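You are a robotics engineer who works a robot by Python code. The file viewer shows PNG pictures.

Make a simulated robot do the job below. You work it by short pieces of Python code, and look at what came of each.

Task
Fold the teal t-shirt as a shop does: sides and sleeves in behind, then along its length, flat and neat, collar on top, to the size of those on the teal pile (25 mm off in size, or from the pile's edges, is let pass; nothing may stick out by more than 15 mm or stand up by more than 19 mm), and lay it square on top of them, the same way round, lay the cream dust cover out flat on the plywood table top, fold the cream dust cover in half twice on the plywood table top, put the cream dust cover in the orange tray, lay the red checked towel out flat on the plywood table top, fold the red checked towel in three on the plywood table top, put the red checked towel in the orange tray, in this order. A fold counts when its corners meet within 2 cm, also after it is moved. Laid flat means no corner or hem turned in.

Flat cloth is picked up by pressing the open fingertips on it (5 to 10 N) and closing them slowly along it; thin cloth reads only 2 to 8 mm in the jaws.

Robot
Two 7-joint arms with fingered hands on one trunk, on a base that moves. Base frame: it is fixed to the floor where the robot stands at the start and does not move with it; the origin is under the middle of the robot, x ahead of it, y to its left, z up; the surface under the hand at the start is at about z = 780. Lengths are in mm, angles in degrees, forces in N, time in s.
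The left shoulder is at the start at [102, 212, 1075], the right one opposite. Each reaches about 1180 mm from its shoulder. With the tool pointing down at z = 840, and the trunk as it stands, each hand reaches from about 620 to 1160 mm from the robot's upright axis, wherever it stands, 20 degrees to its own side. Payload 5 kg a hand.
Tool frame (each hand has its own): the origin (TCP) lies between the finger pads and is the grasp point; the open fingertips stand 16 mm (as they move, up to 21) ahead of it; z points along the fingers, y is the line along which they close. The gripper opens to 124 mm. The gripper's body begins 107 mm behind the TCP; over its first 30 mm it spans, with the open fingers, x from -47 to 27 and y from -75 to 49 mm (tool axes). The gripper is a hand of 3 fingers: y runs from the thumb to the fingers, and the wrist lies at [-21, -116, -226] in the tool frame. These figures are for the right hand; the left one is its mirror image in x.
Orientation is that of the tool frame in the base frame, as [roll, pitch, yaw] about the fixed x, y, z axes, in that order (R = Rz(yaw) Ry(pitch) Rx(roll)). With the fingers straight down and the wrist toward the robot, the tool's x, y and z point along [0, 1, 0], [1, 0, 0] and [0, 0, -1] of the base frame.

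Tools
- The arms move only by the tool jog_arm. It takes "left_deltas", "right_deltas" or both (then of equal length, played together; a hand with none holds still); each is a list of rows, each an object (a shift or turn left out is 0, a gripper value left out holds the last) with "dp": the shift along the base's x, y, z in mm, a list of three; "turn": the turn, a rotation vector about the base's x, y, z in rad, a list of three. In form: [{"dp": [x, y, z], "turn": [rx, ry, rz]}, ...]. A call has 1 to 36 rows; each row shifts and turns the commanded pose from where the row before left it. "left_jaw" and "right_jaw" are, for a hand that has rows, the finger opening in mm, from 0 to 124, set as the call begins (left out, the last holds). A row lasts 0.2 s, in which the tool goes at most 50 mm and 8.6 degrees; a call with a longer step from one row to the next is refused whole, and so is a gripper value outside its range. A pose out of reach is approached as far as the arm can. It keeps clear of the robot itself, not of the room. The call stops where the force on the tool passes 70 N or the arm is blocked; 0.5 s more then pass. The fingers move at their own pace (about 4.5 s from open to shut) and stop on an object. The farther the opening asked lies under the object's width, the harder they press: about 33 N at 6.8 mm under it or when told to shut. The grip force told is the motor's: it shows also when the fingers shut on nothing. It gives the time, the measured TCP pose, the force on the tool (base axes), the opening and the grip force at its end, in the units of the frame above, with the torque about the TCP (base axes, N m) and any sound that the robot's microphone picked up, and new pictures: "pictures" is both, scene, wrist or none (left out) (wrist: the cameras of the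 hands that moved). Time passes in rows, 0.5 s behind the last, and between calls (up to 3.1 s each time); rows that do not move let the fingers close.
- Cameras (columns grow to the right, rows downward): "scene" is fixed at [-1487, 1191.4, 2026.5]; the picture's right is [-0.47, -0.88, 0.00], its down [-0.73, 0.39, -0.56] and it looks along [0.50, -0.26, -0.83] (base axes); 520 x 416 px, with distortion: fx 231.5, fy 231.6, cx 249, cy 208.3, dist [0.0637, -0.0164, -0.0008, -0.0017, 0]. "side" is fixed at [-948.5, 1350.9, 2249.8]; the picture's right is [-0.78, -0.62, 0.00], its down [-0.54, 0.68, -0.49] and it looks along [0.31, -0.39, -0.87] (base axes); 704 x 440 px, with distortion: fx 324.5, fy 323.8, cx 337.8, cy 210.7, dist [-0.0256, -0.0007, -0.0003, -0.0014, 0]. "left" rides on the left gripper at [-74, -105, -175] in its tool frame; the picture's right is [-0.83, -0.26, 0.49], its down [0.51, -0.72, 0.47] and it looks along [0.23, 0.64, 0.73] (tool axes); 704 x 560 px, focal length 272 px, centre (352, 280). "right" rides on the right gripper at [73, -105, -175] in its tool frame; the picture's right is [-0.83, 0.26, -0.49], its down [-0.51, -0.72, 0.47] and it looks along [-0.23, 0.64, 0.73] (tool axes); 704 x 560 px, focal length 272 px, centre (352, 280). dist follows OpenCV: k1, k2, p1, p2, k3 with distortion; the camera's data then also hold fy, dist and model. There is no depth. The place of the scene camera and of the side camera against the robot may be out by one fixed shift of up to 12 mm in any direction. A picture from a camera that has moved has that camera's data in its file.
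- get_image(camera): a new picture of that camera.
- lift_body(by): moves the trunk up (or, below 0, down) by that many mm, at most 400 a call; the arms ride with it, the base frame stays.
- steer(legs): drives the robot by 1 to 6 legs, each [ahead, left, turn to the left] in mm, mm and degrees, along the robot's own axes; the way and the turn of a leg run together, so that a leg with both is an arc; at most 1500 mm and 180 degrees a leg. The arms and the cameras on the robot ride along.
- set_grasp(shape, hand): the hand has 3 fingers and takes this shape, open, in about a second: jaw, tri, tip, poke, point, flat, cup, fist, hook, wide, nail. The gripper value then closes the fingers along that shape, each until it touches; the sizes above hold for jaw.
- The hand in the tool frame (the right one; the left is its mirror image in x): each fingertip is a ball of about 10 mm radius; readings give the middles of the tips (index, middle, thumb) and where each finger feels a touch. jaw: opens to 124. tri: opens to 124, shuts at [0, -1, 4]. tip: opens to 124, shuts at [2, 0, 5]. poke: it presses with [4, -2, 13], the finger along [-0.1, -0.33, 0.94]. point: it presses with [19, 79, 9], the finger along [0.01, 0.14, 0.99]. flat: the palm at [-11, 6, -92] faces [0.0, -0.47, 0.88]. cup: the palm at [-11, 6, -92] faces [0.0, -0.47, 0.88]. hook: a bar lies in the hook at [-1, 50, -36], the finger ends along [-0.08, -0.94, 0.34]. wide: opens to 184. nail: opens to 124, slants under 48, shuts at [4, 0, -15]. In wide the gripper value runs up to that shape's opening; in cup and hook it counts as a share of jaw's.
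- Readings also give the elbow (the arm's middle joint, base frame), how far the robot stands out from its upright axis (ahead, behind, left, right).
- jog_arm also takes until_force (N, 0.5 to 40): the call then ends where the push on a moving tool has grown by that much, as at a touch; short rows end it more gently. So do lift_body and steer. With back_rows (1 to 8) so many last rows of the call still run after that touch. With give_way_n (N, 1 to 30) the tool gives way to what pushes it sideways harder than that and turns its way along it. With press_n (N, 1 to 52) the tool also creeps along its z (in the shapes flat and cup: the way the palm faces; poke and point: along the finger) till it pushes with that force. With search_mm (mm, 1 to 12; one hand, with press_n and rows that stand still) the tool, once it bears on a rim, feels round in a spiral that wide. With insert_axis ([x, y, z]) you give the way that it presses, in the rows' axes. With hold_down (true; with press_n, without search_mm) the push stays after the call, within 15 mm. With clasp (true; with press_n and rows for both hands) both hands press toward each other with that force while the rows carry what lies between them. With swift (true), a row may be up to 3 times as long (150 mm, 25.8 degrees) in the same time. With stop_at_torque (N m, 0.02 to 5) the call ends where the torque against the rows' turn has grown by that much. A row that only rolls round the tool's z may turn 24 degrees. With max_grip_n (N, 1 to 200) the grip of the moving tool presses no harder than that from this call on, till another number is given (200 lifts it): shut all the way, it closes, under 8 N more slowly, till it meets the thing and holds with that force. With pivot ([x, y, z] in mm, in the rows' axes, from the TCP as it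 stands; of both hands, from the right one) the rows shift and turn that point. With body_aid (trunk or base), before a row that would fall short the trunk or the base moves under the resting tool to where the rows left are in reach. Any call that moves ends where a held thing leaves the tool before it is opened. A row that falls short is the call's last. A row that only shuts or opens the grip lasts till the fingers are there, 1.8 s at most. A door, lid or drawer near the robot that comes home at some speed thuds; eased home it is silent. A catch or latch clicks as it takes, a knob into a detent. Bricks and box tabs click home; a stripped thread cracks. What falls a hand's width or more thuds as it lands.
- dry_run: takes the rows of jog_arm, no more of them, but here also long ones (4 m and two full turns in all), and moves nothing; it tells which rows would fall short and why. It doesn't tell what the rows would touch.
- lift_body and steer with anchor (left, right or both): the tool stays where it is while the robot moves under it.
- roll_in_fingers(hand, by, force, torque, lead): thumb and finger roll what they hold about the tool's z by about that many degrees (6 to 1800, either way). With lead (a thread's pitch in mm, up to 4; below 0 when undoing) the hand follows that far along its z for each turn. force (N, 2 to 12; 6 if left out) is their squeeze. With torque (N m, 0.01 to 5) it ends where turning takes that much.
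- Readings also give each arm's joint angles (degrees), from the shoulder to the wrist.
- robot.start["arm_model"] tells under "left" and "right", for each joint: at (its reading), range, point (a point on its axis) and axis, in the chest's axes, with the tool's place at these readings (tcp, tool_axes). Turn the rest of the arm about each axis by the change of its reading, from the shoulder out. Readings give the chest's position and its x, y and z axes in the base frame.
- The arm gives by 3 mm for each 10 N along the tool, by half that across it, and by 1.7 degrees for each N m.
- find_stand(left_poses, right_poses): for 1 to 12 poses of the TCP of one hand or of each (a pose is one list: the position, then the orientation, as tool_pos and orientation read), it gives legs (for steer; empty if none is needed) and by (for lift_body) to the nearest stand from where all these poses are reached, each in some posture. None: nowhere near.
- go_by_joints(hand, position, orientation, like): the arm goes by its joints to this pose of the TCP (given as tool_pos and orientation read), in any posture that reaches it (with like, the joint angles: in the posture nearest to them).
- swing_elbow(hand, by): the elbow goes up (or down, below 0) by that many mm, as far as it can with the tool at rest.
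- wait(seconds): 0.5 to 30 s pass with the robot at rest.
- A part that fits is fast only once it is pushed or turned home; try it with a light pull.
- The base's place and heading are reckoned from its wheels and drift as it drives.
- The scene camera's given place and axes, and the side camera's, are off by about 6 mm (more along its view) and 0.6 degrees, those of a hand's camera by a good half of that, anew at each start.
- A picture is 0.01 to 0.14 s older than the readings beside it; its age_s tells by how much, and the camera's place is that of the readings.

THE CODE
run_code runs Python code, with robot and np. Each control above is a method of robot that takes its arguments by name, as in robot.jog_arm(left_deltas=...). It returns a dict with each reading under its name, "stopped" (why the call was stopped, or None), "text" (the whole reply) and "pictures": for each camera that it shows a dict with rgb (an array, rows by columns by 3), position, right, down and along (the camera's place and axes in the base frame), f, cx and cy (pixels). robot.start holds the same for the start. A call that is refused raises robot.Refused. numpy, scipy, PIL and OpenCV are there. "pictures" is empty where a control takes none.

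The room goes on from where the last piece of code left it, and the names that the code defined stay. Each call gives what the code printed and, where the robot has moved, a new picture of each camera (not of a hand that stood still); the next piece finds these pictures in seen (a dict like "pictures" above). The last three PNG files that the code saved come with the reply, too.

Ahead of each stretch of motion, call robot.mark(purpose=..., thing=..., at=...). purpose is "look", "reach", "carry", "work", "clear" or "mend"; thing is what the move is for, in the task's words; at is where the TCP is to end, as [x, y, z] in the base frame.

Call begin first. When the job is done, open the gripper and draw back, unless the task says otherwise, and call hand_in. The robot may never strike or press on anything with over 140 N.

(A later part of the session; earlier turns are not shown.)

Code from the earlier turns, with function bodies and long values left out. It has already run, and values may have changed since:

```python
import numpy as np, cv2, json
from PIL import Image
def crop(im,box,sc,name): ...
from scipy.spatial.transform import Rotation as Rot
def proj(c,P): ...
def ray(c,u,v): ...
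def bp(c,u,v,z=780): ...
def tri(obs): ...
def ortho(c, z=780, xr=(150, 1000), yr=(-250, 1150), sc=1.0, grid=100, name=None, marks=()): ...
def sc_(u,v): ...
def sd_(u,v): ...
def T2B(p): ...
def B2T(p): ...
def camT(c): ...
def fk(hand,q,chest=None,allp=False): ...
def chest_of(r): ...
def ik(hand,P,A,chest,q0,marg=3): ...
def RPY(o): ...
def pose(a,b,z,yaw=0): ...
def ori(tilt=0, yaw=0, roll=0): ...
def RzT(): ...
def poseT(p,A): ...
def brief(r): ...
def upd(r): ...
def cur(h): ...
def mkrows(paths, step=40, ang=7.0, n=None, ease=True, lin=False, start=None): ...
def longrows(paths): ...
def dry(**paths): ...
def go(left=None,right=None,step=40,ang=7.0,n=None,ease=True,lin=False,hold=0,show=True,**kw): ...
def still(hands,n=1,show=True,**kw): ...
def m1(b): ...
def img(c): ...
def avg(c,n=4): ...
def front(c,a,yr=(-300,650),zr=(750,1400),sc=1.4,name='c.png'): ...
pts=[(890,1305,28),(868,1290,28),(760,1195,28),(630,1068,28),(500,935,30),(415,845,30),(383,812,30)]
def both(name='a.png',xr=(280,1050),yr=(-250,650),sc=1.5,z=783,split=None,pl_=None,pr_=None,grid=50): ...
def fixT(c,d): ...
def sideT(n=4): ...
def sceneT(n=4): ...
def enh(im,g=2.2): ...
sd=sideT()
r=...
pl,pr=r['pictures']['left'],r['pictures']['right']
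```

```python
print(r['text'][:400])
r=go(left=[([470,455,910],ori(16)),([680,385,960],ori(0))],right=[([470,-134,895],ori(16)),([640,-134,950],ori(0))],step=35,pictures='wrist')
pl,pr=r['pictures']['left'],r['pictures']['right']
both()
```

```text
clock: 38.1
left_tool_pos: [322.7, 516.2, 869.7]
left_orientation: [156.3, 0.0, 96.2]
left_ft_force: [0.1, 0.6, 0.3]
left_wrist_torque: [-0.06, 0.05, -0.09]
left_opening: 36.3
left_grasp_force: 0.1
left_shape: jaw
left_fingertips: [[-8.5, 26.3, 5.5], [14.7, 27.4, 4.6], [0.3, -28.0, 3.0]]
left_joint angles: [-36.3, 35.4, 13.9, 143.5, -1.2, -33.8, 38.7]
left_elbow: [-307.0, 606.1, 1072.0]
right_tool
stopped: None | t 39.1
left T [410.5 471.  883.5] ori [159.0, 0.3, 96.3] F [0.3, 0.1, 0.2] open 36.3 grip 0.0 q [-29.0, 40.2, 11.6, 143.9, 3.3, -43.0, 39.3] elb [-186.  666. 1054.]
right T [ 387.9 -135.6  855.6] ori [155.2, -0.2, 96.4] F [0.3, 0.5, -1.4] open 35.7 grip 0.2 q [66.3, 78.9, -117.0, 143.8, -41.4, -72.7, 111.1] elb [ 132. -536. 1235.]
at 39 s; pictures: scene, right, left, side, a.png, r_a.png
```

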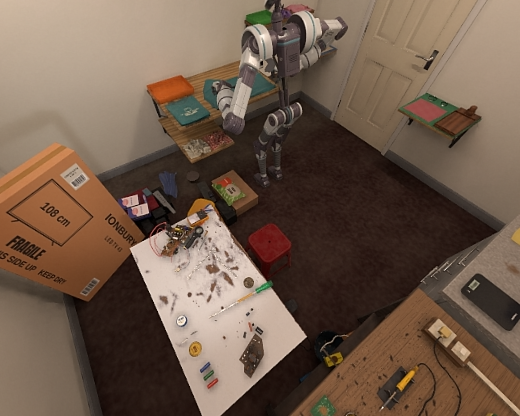

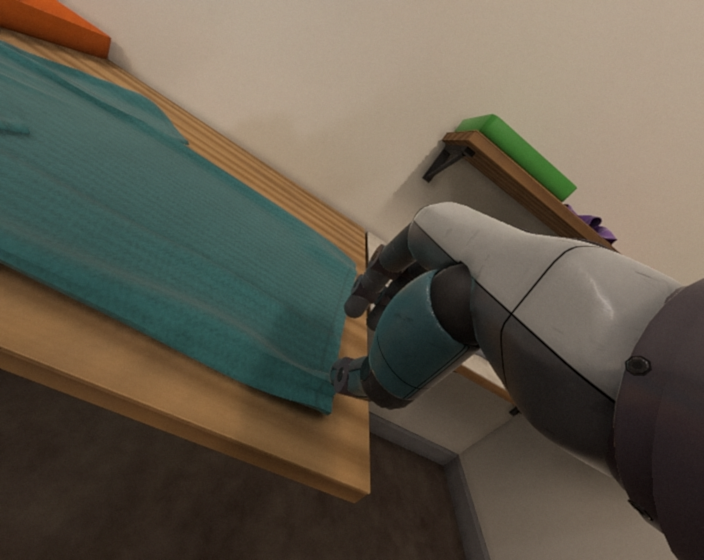

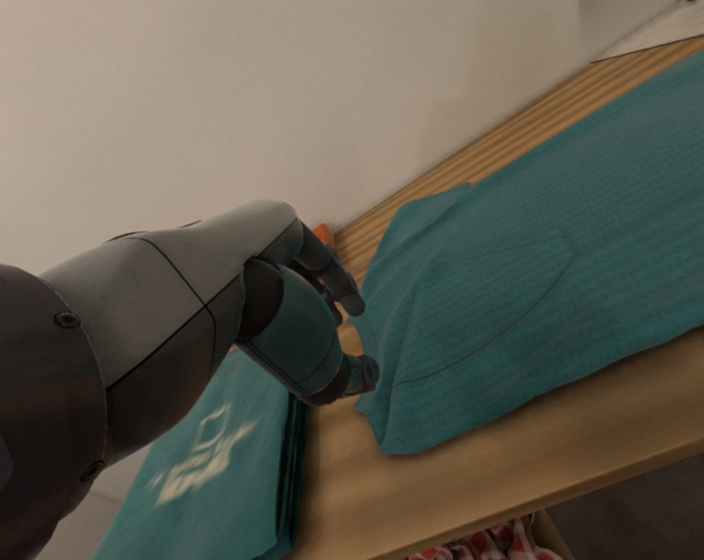

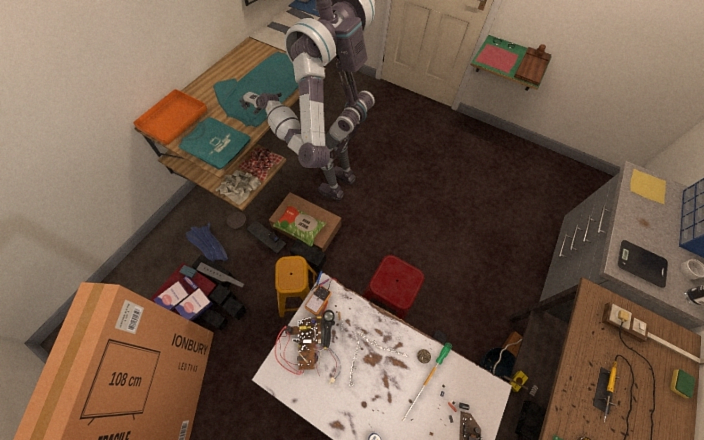

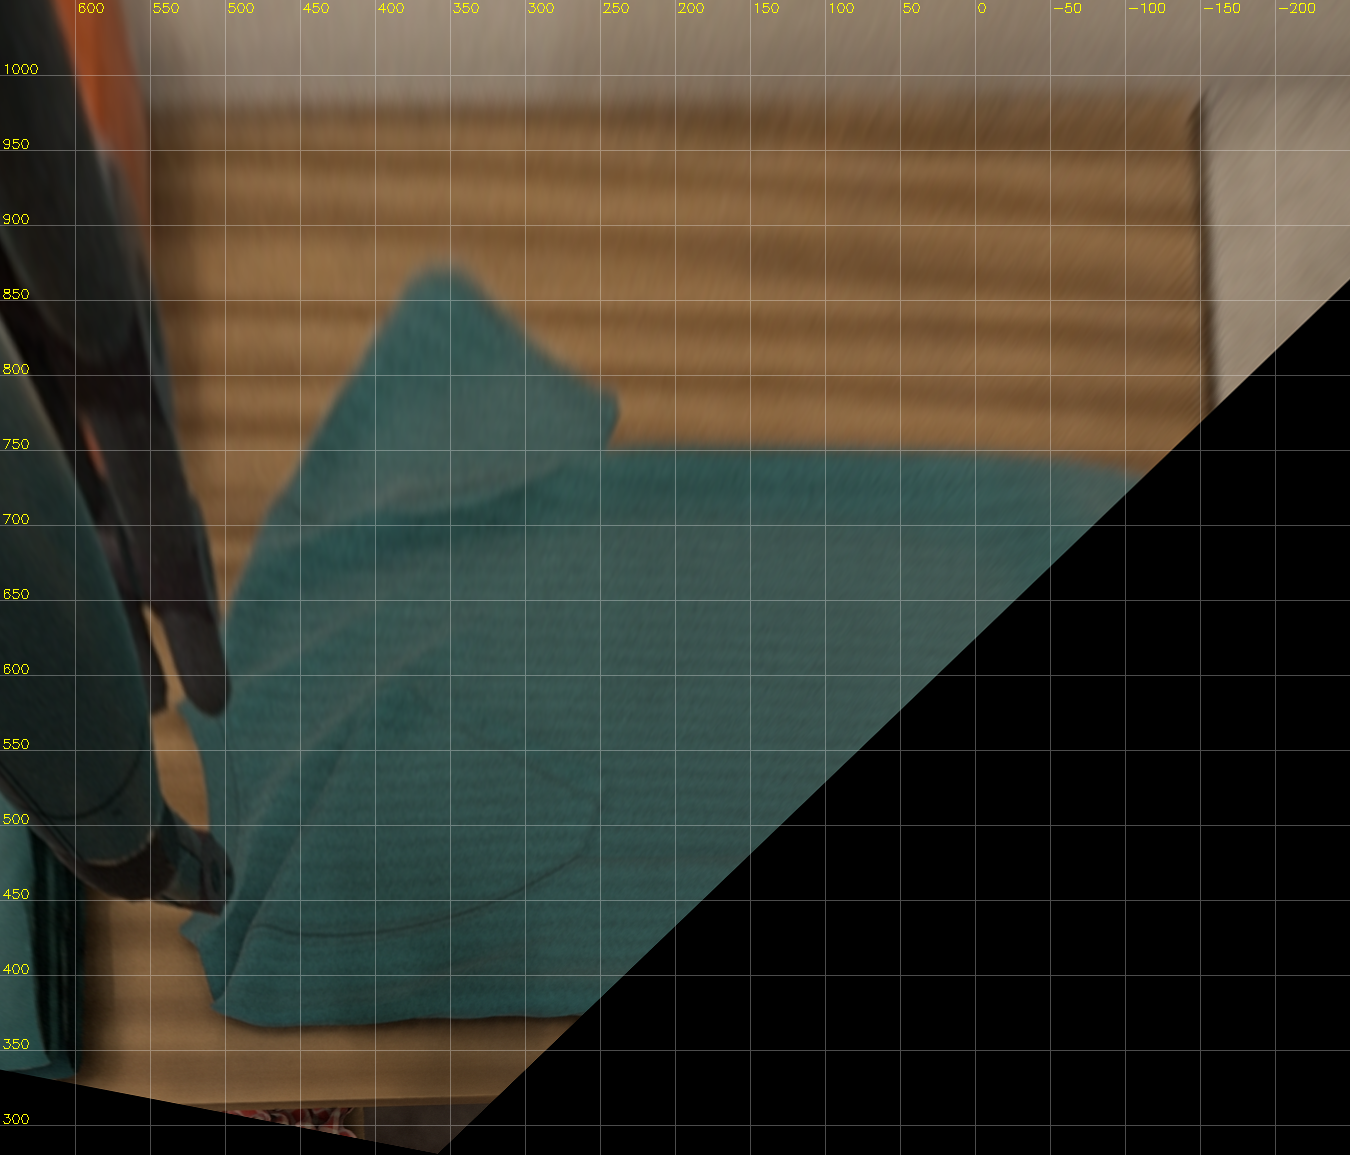

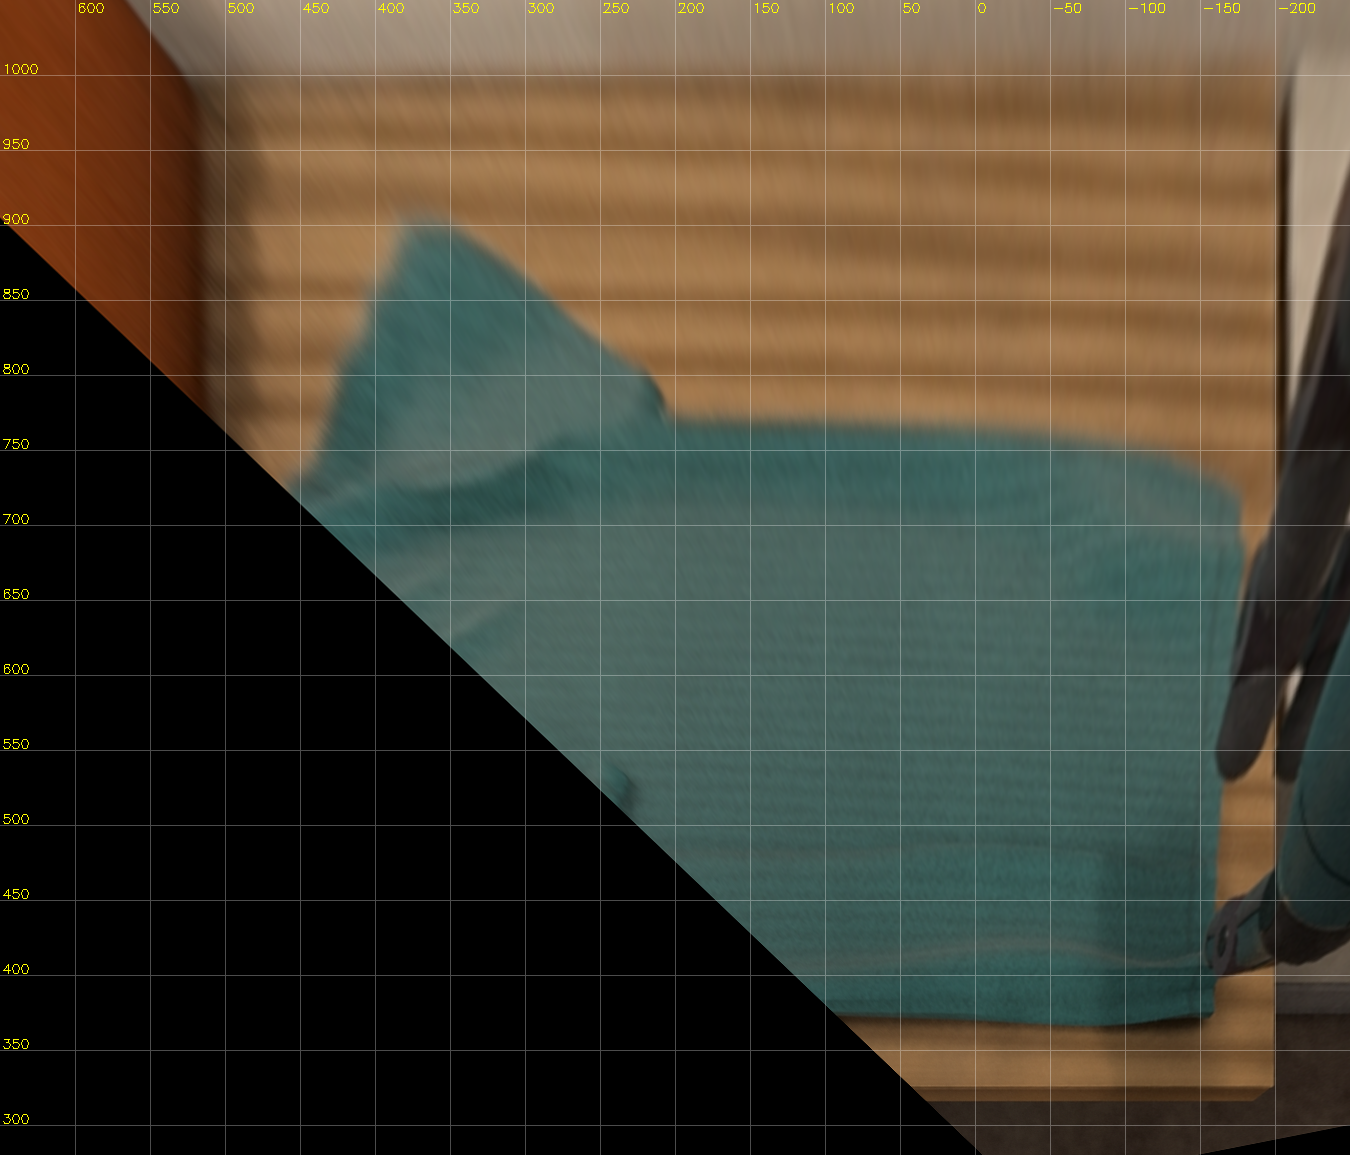

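```python
print(r['text'][-700:])
def go(left=None,right=None,step=40,ang=7.0,n=None,ease=True,lin=False,hold=0,show=True,check=True,**kw):
    paths={h:w for h,w in(('left',left),('right',right)) if w}
    rows=mkrows(paths,step,ang,n,ease,lin)
    N=len(next(iter(rows.values())))
    if check:
        t=robot.dry_run(**(rows if N<=36 else mkrows2(rows)))['text']
        if not t.startswith('every row is in reach'):
            raise RuntimeError('DRY: '+t)
    for k in rows: rows[k]=rows[k]+[{'dp':[0,0,0]}]*hold
    N=len(next(iter(rows.values())))
    nc=int(np.ceil(N/36)); sz=int(np.ceil(N/nc))
    for i in range(0,N,sz):
        r=upd(robot.jog_arm(**{k:v[i:i+sz] for k,v in rows.items()},**kw))
        if r['stopped']: break
    if show: brief(r)
    err={h:np.round(cur(h)[0]-np.array(paths[h][-1][0]),1) for h in paths}
    if max(np.linalg.norm(e) for e in err.values())>8: print('!! off target',err)
    return r
def mkrows2(rows):
    out={}
    for k,v in rows.items():
        g=int(np.ceil(len(v)/36)); o=[]
        for i in range(0,len(v),g):
            dp=np.sum([x['dp'] for x in v[i:i+g]],0); Rr=Rot.identity()
            for x in v[i:i+g]: Rr=Rot.from_rotvec(x.get('turn',[0,0,0]))*Rr
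            o.append({'dp':dp.tolist(),'turn':Rr.as_rotvec().tolist()})
        out[k]=o
    return out
r=go(left=[([520,445,880],ori(18)),([720,385,930],ori(0))],right=[([510,-138,856],ori(20)),([660,-138,920],ori(0))],step=35,pictures='wrist')
pl,pr=r['pictures']['left'],r['pictures']['right']
both()
```

```text
ngertips: [[8.3, 27.9, 5.4], [-15.9, 27.3, 5.0], [-0.3, -29.2, 4.0]]
right_joint angles: [66.3, 78.9, -117.0, 143.8, -41.4, -72.7, 111.1]
right_elbow: [190.1, -517.9, 1234.9]
right hand out of reach, approached as far as the arm can: row 2 (row 2: joint 4 at its end (1 is at the shoulder); short by 26.0 mm and 2.0 degrees)
left joints allow a turn about the tool's z of: [50.0, 0.0]
right joints allow a turn about the tool's z of: [0.0, -60.0]
trunk travel left (down, up): [-514.0, 50.0]
robot x, y, heading: [-7.5, 140.8, 6.4]
stands out: [460.0, 280.0, 620.0, 760.0]
chest position: [15.0, 141.7, 1334.7]
chest axes: [[0.949, 0.1041, -0.2976], [-0.109, 0.994, 0.0002], [0.2959, 0.0322, 0.9547]]
stopped: None | t 42.0
left T [718.7 384.1 931.6] ori [180.0, -0.4, 96.1] F [0.2, -0.1, -0.1] open 36.3 grip 0.2 q [42.2, 33.7, -21.9, 110.9, 25.1, -85.6, 28.9] elb [252. 605. 977.]
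right T [ 659.8 -137.2  919.6] ori [-179.4, 0.1, 96.3] F [0.0, 0.2, -0.3] open 35.7 grip 0.1 q [99.6, 64.0, -105.2, 118.0, 39.6, -56.2, 72.9] elb [ 286. -487. 1289.]
at 42 s; pictures: scene, right, left, side, a.png, r_a.png
```

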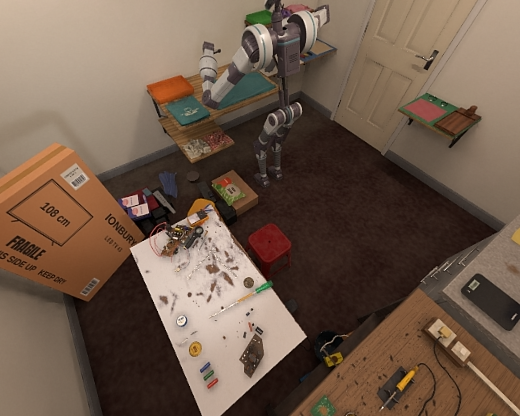

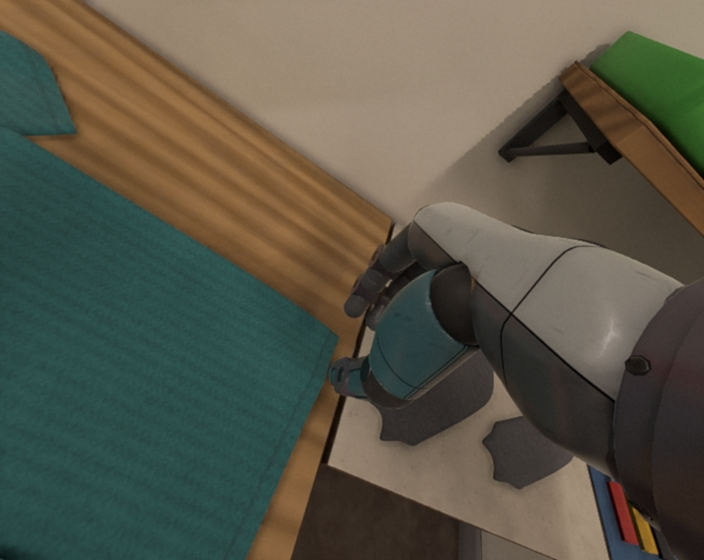

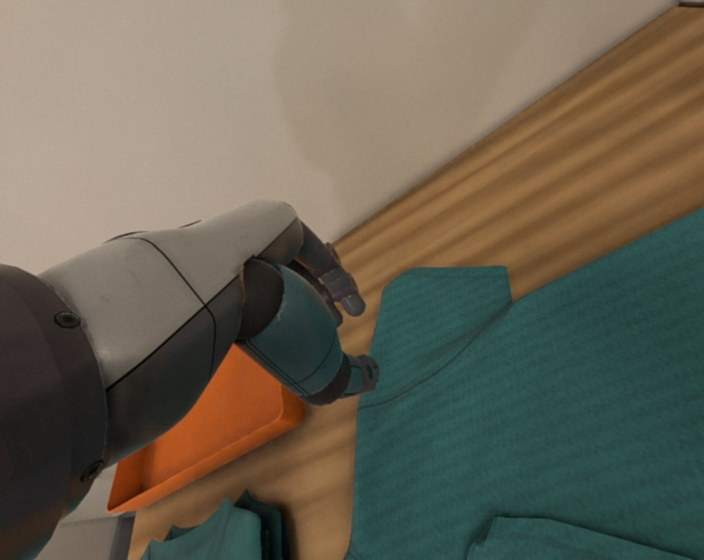

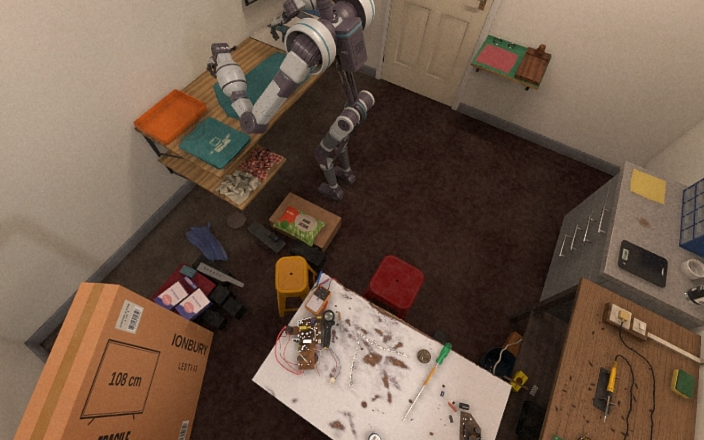

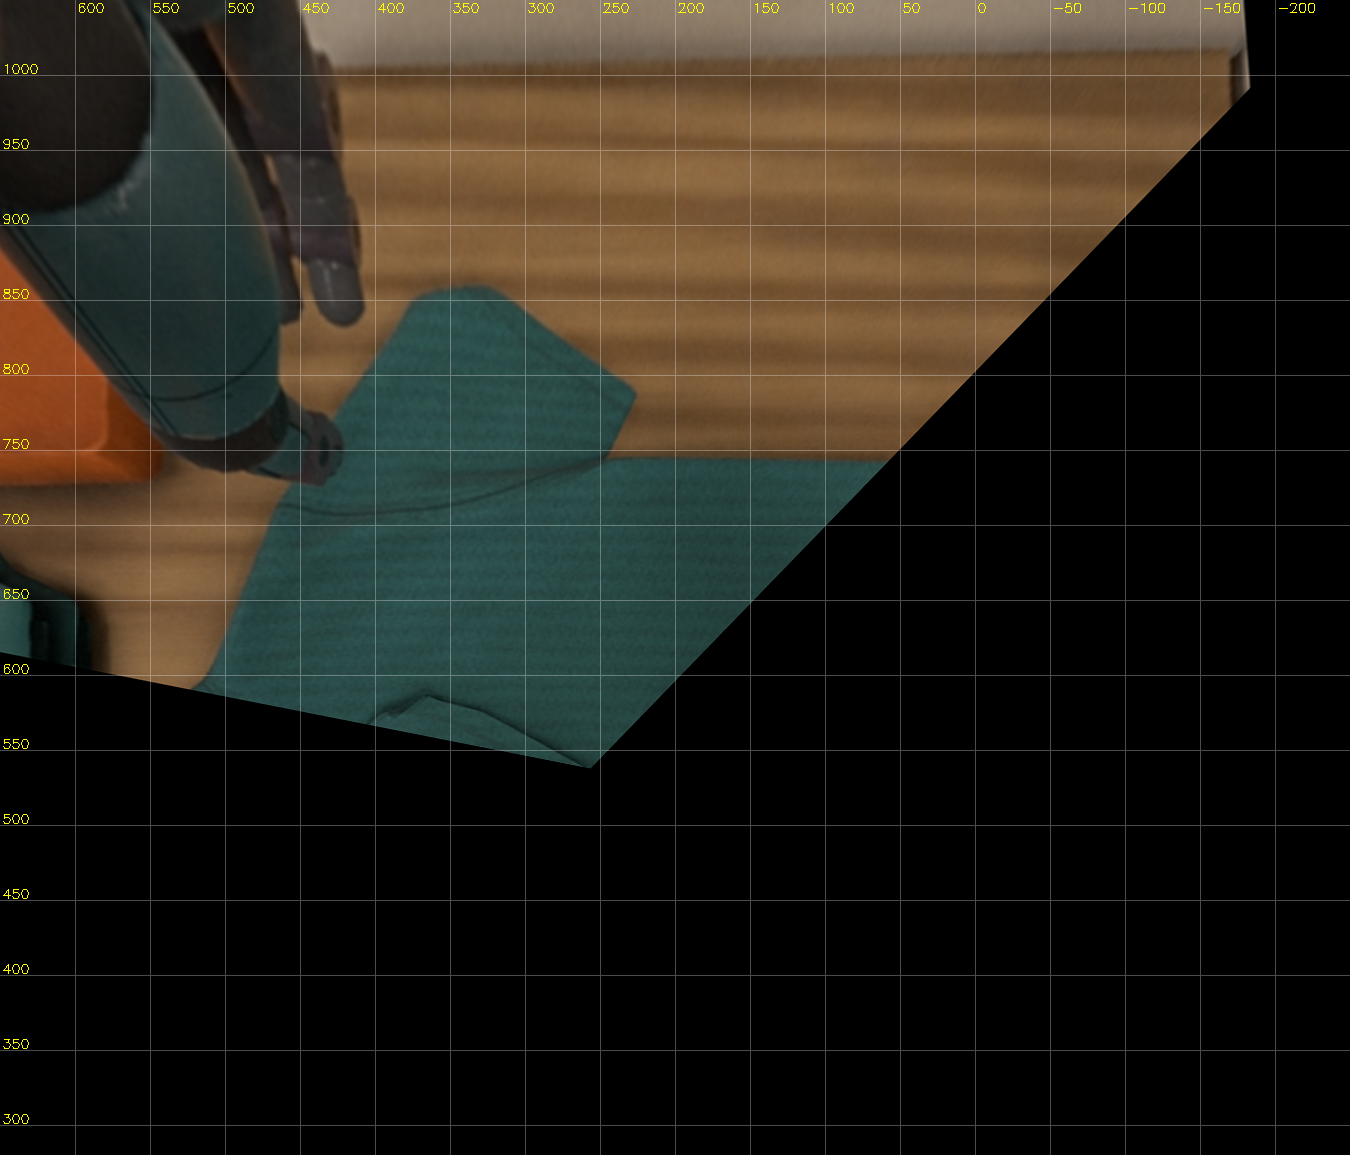

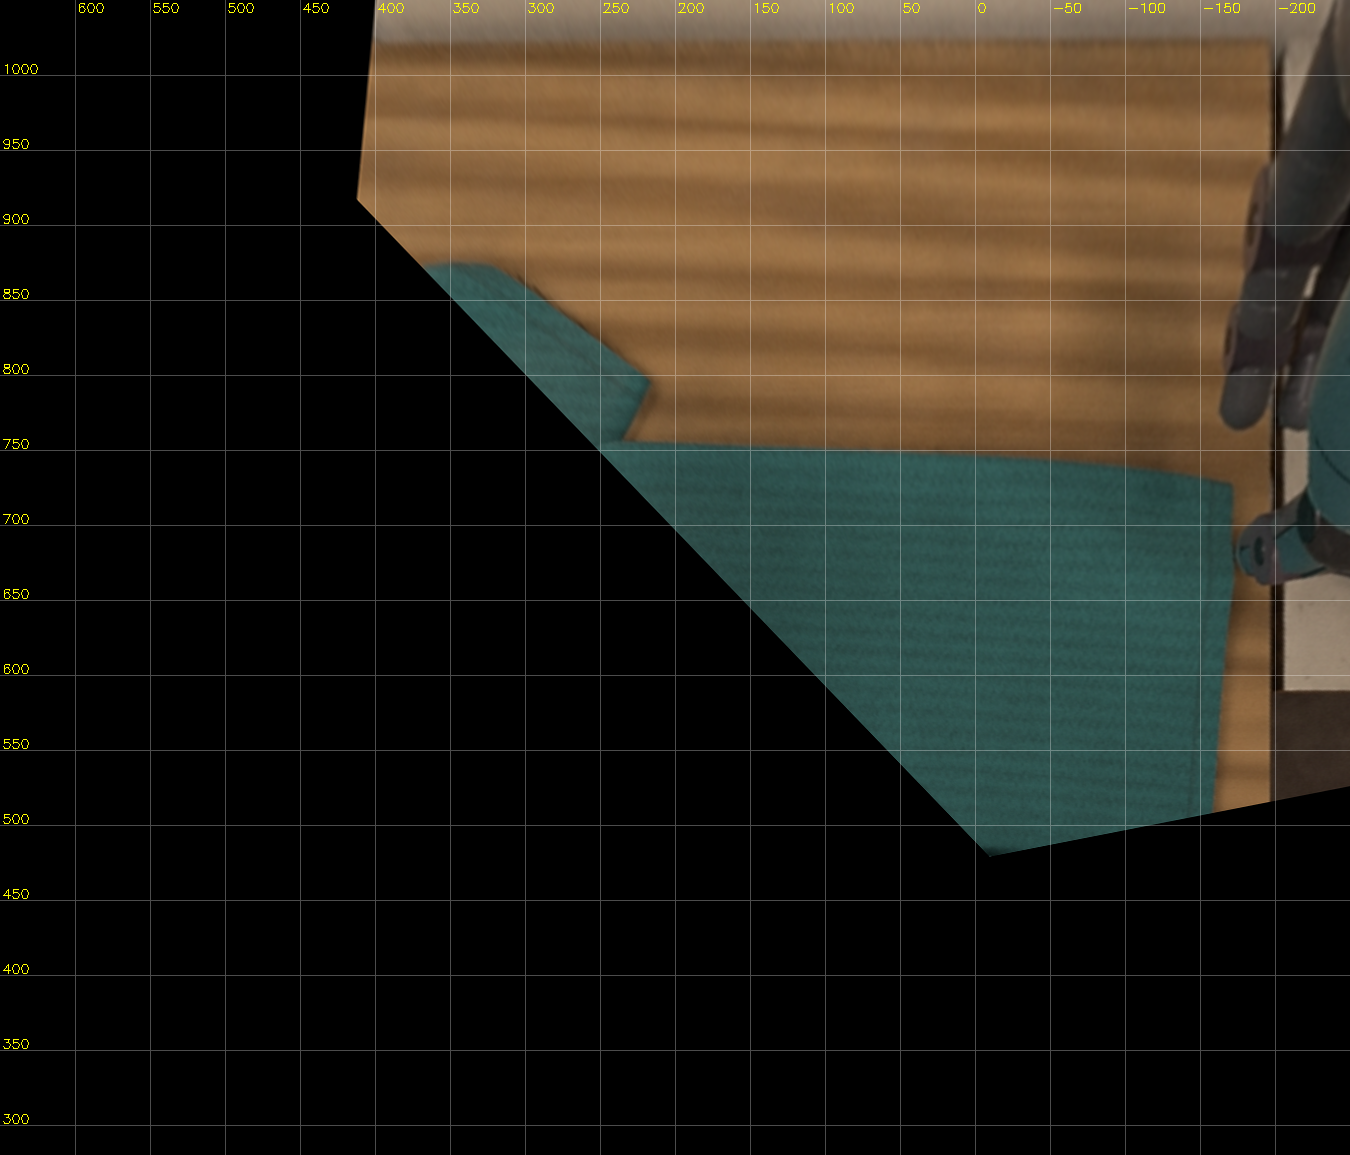

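```python
robot.mark(purpose='reach',thing='teal t-shirt',at=list(T2B([830,345,796])))
r=go(left=[([818,349,850],ori(-1)),([829,345,803],ori(-1))],right=[([697,-145,848],ori(0)),([703,-146,806],ori(0))],step=30,left_jaw=32,right_jaw=32)
r=still(['left','right'],6,press_n=7)
print(r['left_wrist_torque'],r['right_wrist_torque'])
robot.mark(purpose='work',thing='teal t-shirt',at=list(T2B([829,345,796])))
r=still(['left','right'],8,press_n=7,left_jaw=0,right_jaw=0,pictures='wrist')
def zoomtips(r):
    if 'left' in r['pictures']: crop(enh(r['pictures']['left']['rgb'],1.6),(260,230,480,460),4,'zl.png')
    if 'right' in r['pictures']: crop(enh(r['pictures']['right']['rgb'],1.6),(230,230,450,460),4,'zr.png')
zoomtips(r)
```

```text
stopped: None | t 44.9
left T [829.  345.6 803.4] ori [-179.3, 0.0, 96.5] F [0.0, 0.1, -0.1] open 33.0 grip 0.0 q [48.4, 23.3, -28.2, 84.6, 18.8, -69.4, 25.1] elb [308. 525. 963.]
right T [ 703.4 -146.2  806. ] ori [179.8, 0.0, 96.2] F [-0.1, 0.0, 0.0] open 31.8 grip 0.0 q [92.2, 57.1, -108.1, 104.4, 31.1, -46.4, 77.9] elb [ 325. -455. 1243.]
stopped: None | t 46.6
left T [828.1 344.7 794.6] ori [-179.2, 0.0, 96.5] F [0.8, 1.0, 10.4] open 31.5 grip 0.2 q [48.1, 23.0, -28.3, 83.5, 18.6, -68.5, 25.0] elb [307. 523. 961.]
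right T [ 703.  -145.5  797.5] ori [180.0, -0.1, 96.3] F [0.3, -0.6, 9.1] open 30.3 grip 0.1 q [91.2, 56.6, -107.9, 103.4, 30.8, -45.9, 78.0] elb [ 327. -453. 1237.]
[-0.09, 0.31, -0.06] [-0.04, 0.22, 0.01]
stopped: None | t 49.9
left T [828.  344.6 794.9] ori [-179.2, 0.0, 96.4] F [0.3, 0.8, 6.1] open 0.0 grip 33.4 q [48.1, 23.0, -28.2, 83.7, 18.6, -68.6, 24.9] elb [306. 523. 961.]
right T [ 702.6 -144.9  797.4] ori [179.9, -0.1, 96.3] F [-1.7, 0.0, 7.6] open 0.0 grip 33.4 q [91.1, 56.6, -107.8, 103.5, 30.6, -46.0, 78.2] elb [ 327. -453. 1237.]
at 50 s; pictures: scene, right, left, side, zl.png, zr.png
```

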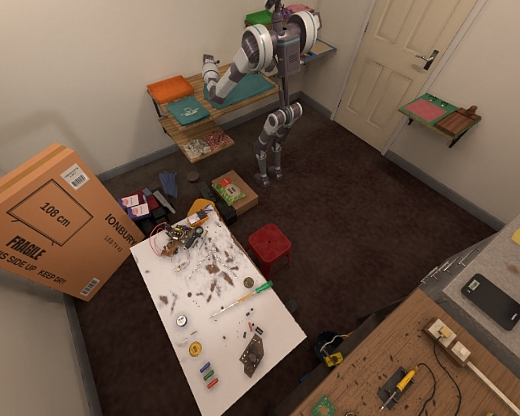

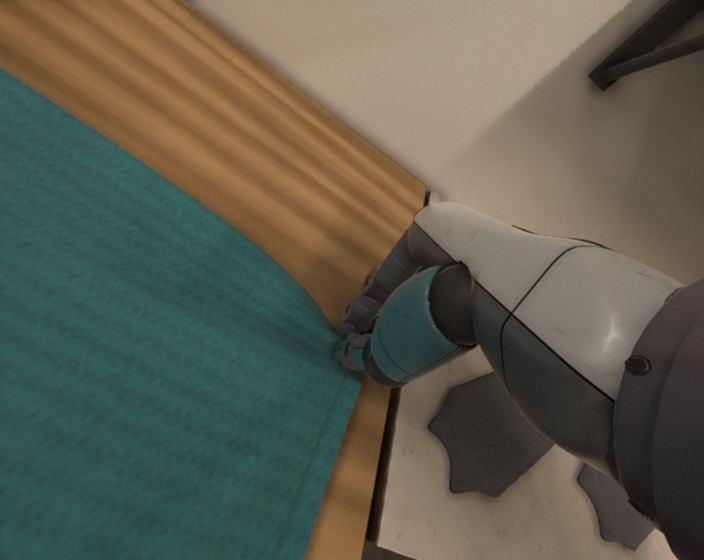

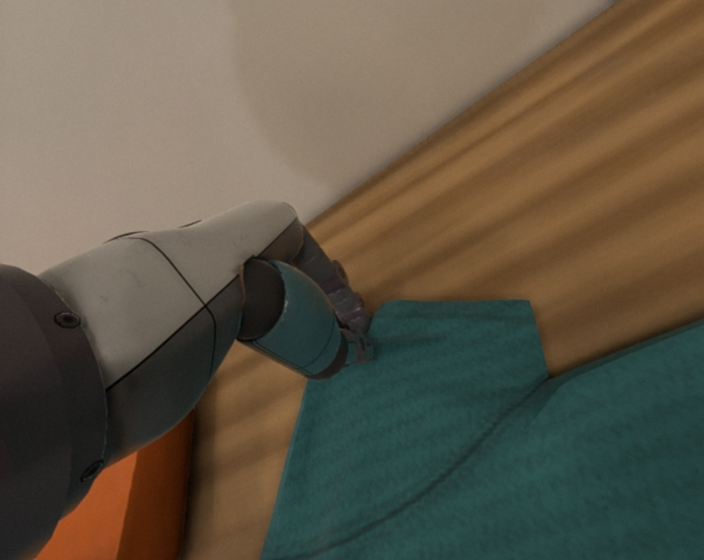

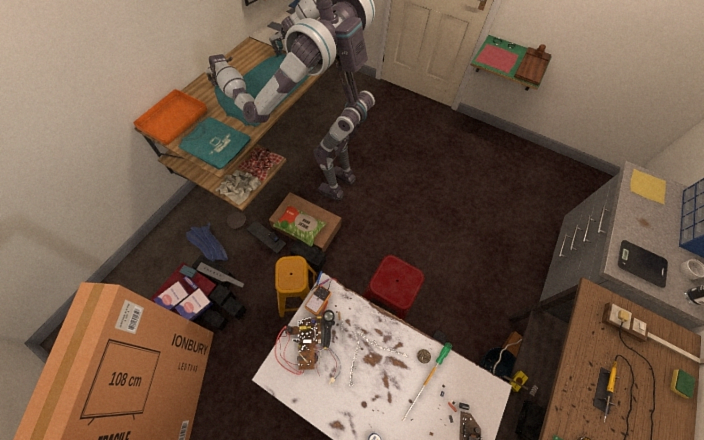

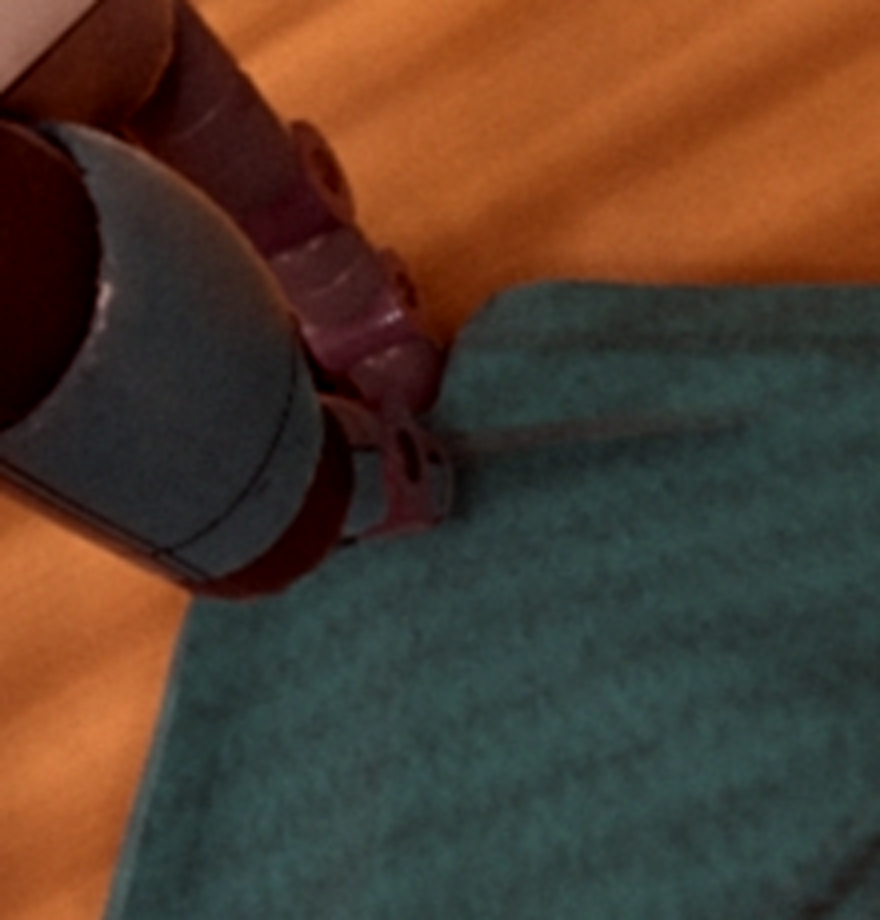

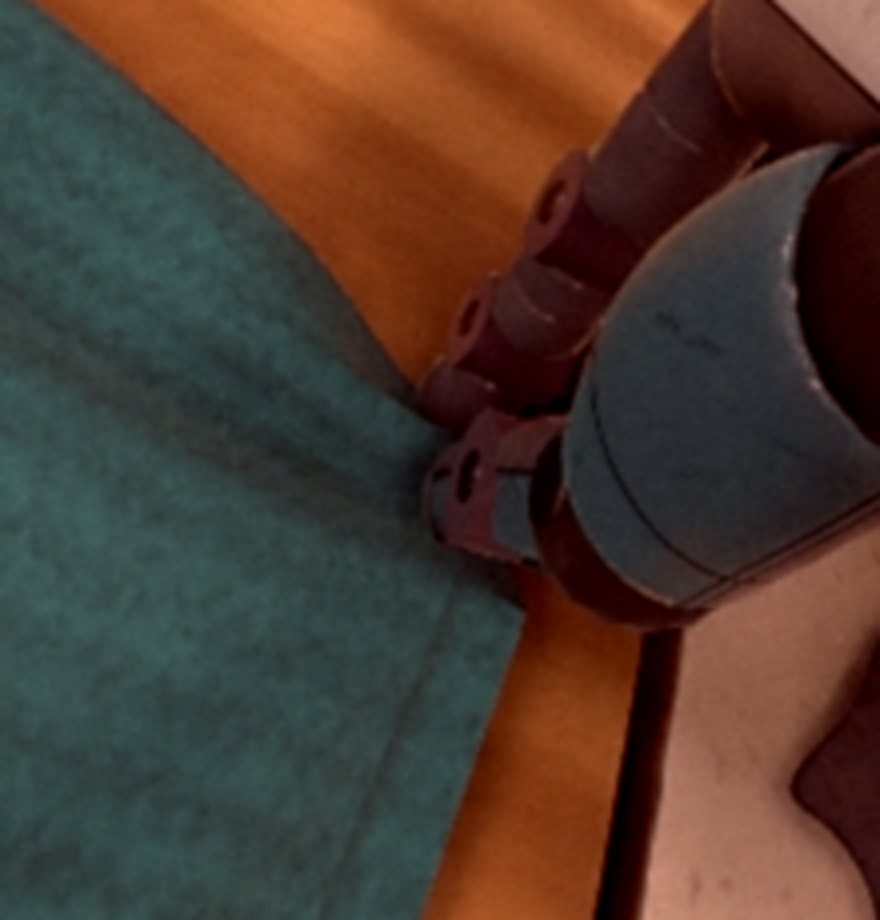

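```python
robot.mark(purpose='work',thing='teal t-shirt',at=list(T2B([463,345,812])))
r=go(left=[([822,345,825],ori(0)),([795,345,878],ori(0)),([733,345,935],ori(3)),([660,345,957],ori(8))],
     right=[([702,-145,813],ori(0)),([695,-145,830],ori(0)),([676,-145,851],ori(3)),([648,-145,859],ori(8))],step=22,pictures='wrist')
zoomtips(r)
```

```text
stopped: None | t 53.6
left T [661.2 345.3 952.3] ori [172.1, 0.3, 96.4] F [0.7, -0.1, -0.4] open 0.0 grip 33.8 q [34.8, 33.7, -21.3, 124.2, 17.1, -84.9, 34.8] elb [205. 606. 953.]
right T [ 648.9 -146.5  855.7] ori [172.1, 0.2, 96.1] F [0.0, 0.5, -0.7] open 0.0 grip 33.0 q [89.7, 65.3, -105.2, 118.4, 17.2, -52.4, 85.7] elb [ 268. -492. 1250.]
at 54 s; pictures: scene, right, left, side, zl.png, zr.png
```

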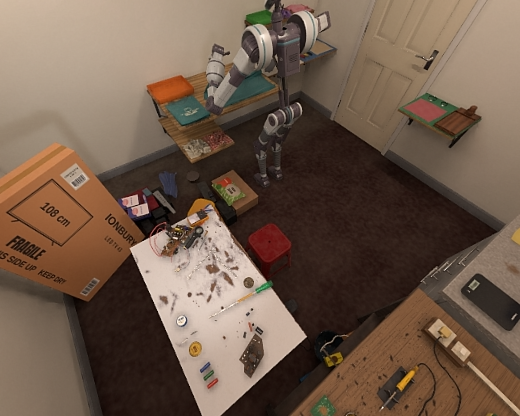

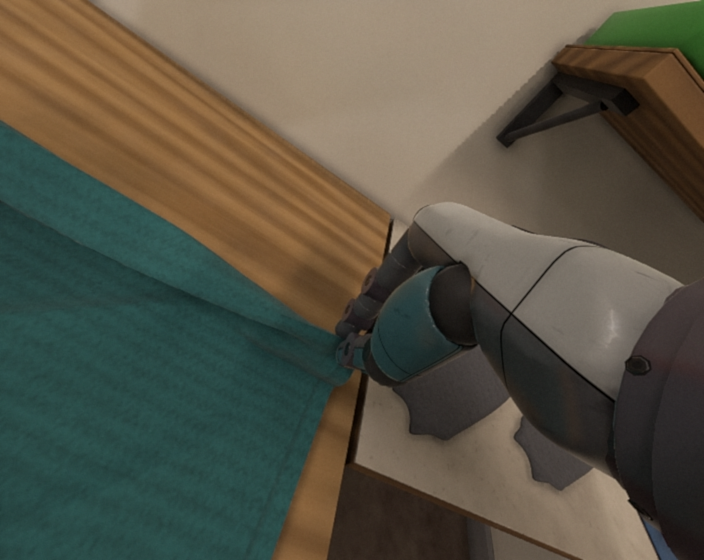

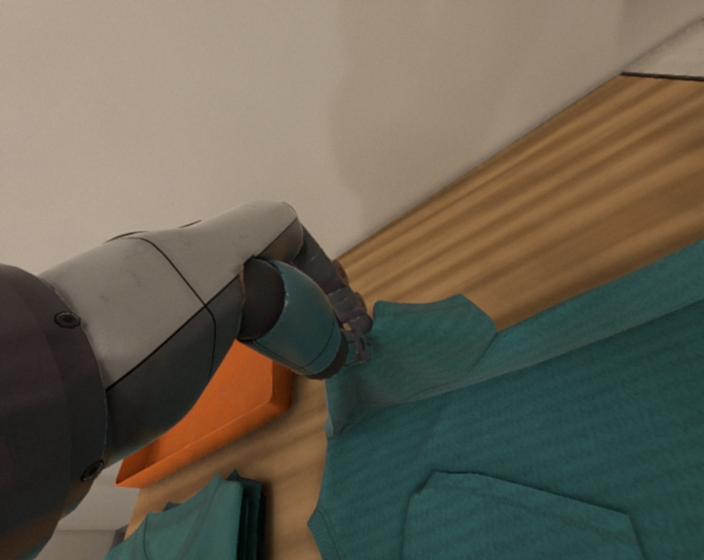

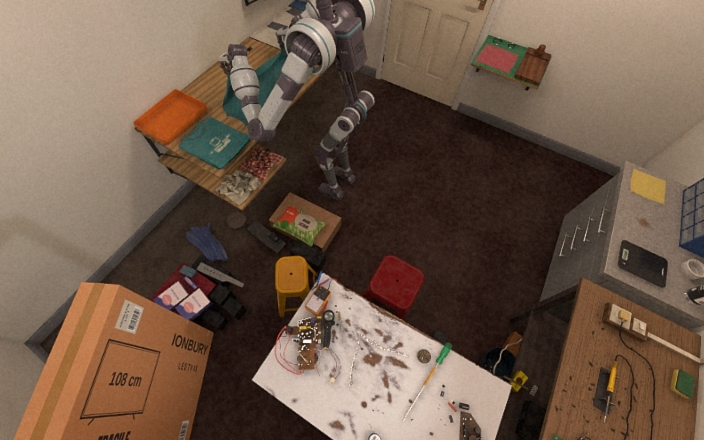

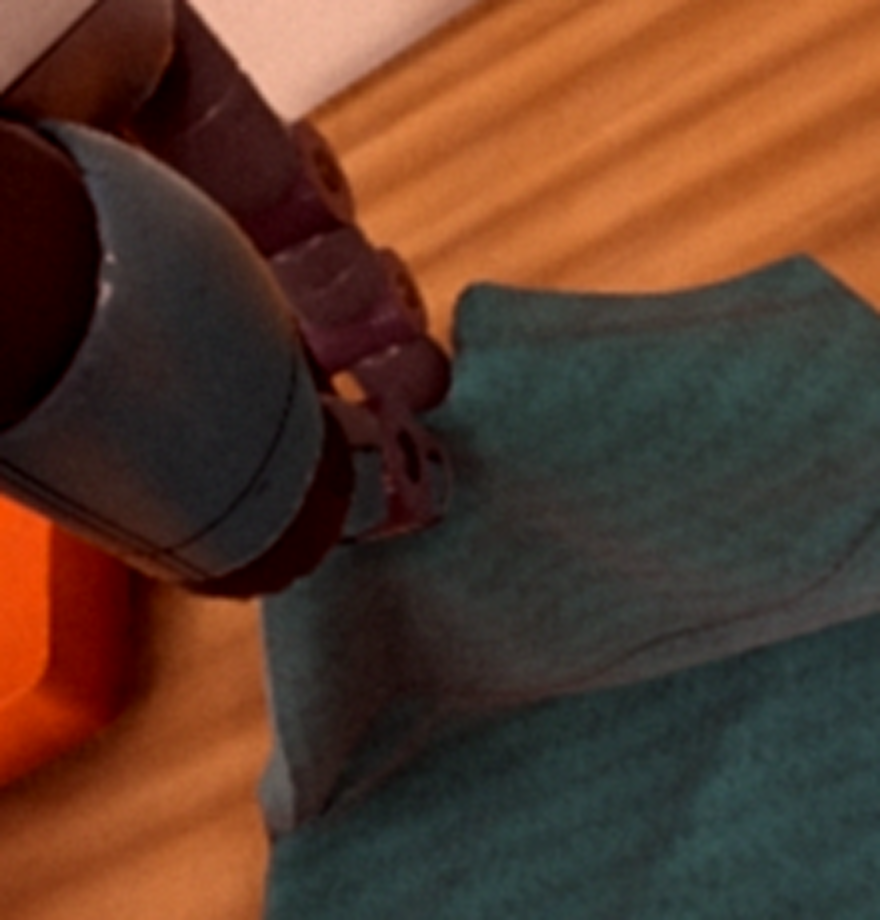

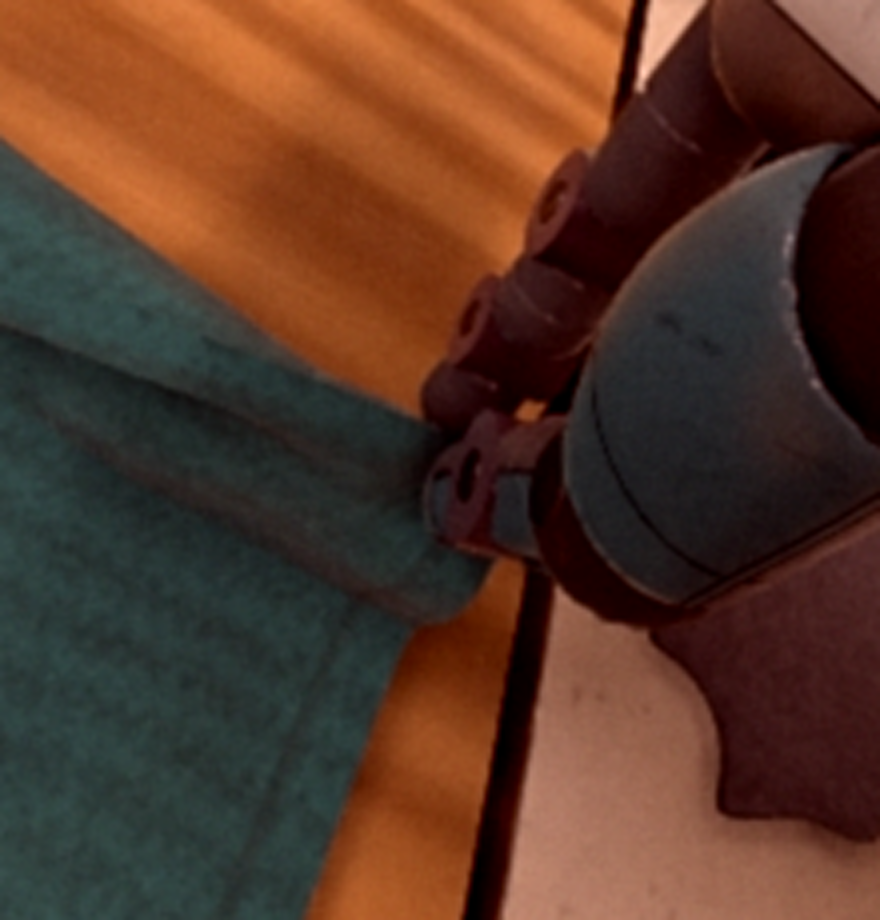

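```python
pl,pr=r['pictures']['left'],r['pictures']['right']
def bpl(c,u,v,k,val):
    c=camT(c); d=ray(c,u,v); t=(val-c['position'][k])/d[k]; return np.round(c['position']+t*d)
print('underarm',bpl(pl,496,335,1,245),bpl(pl,496,335,1,240),'cuff low',bpl(pl,461,294,1,235),bpl(pl,461,294,1,250),'shoulder',bpl(pl,328,435,1,470))
for u,v in[(600,287),(700,241)]:
    print('edge',[bpl(pl,u,v,2,z) for z in (790,820,850)])
for u,v in[(400,405),(600,342),(700,305)]:
    print('valley',[bpl(pl,u,v,2,z) for z in (785,820,850)])
for u,v in[(0,121),(150,212)]:
    print('R edge',[bpl(pr,u,v,2,z) for z in (790,820,850)])
for u,v in[(0,200),(150,278)]:
    print('R valley',[bpl(pr,u,v,2,z) for z in (785,820,850)])
sd=sideT();sn=sceneT()
crop(sd['rgb'],(190,20,330,150),8,'a.png');crop(sn['rgb'],(180,45,290,125),10,'b.png')
```

```text
underarm [657. 245. 860.] [680. 240. 813.] cuff low [829. 235. 699.] [709. 250. 867.] shoulder [662. 470. 804.]
edge [array([690., 124., 790.]), array([675., 138., 820.]), array([660., 152., 850.])]
edge [array([688.,  32., 790.]), array([674.,  55., 820.]), array([659.,  77., 850.])]
valley [array([666., 375., 785.]), array([652., 364., 820.]), array([640., 355., 850.])]
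valley [array([643., 162., 785.]), array([631., 174., 820.]), array([621., 184., 850.])]
valley [array([638.,  81., 785.]), array([627., 102., 820.]), array([617., 119., 850.])]
R edge [array([718., 185., 790.]), array([692., 151., 820.]), array([665., 116., 850.])]
R edge [array([712.,  56., 790.]), array([687.,  39., 820.]), array([661.,  22., 850.])]
R valley [array([656., 124., 785.]), array([635.,  94., 820.]), array([618.,  68., 850.])]
R valley [array([655.,  14., 785.]), array([634.,   1., 820.]), array([617., -11., 850.])]
at 54 s; pictures: a.png, b.png
```

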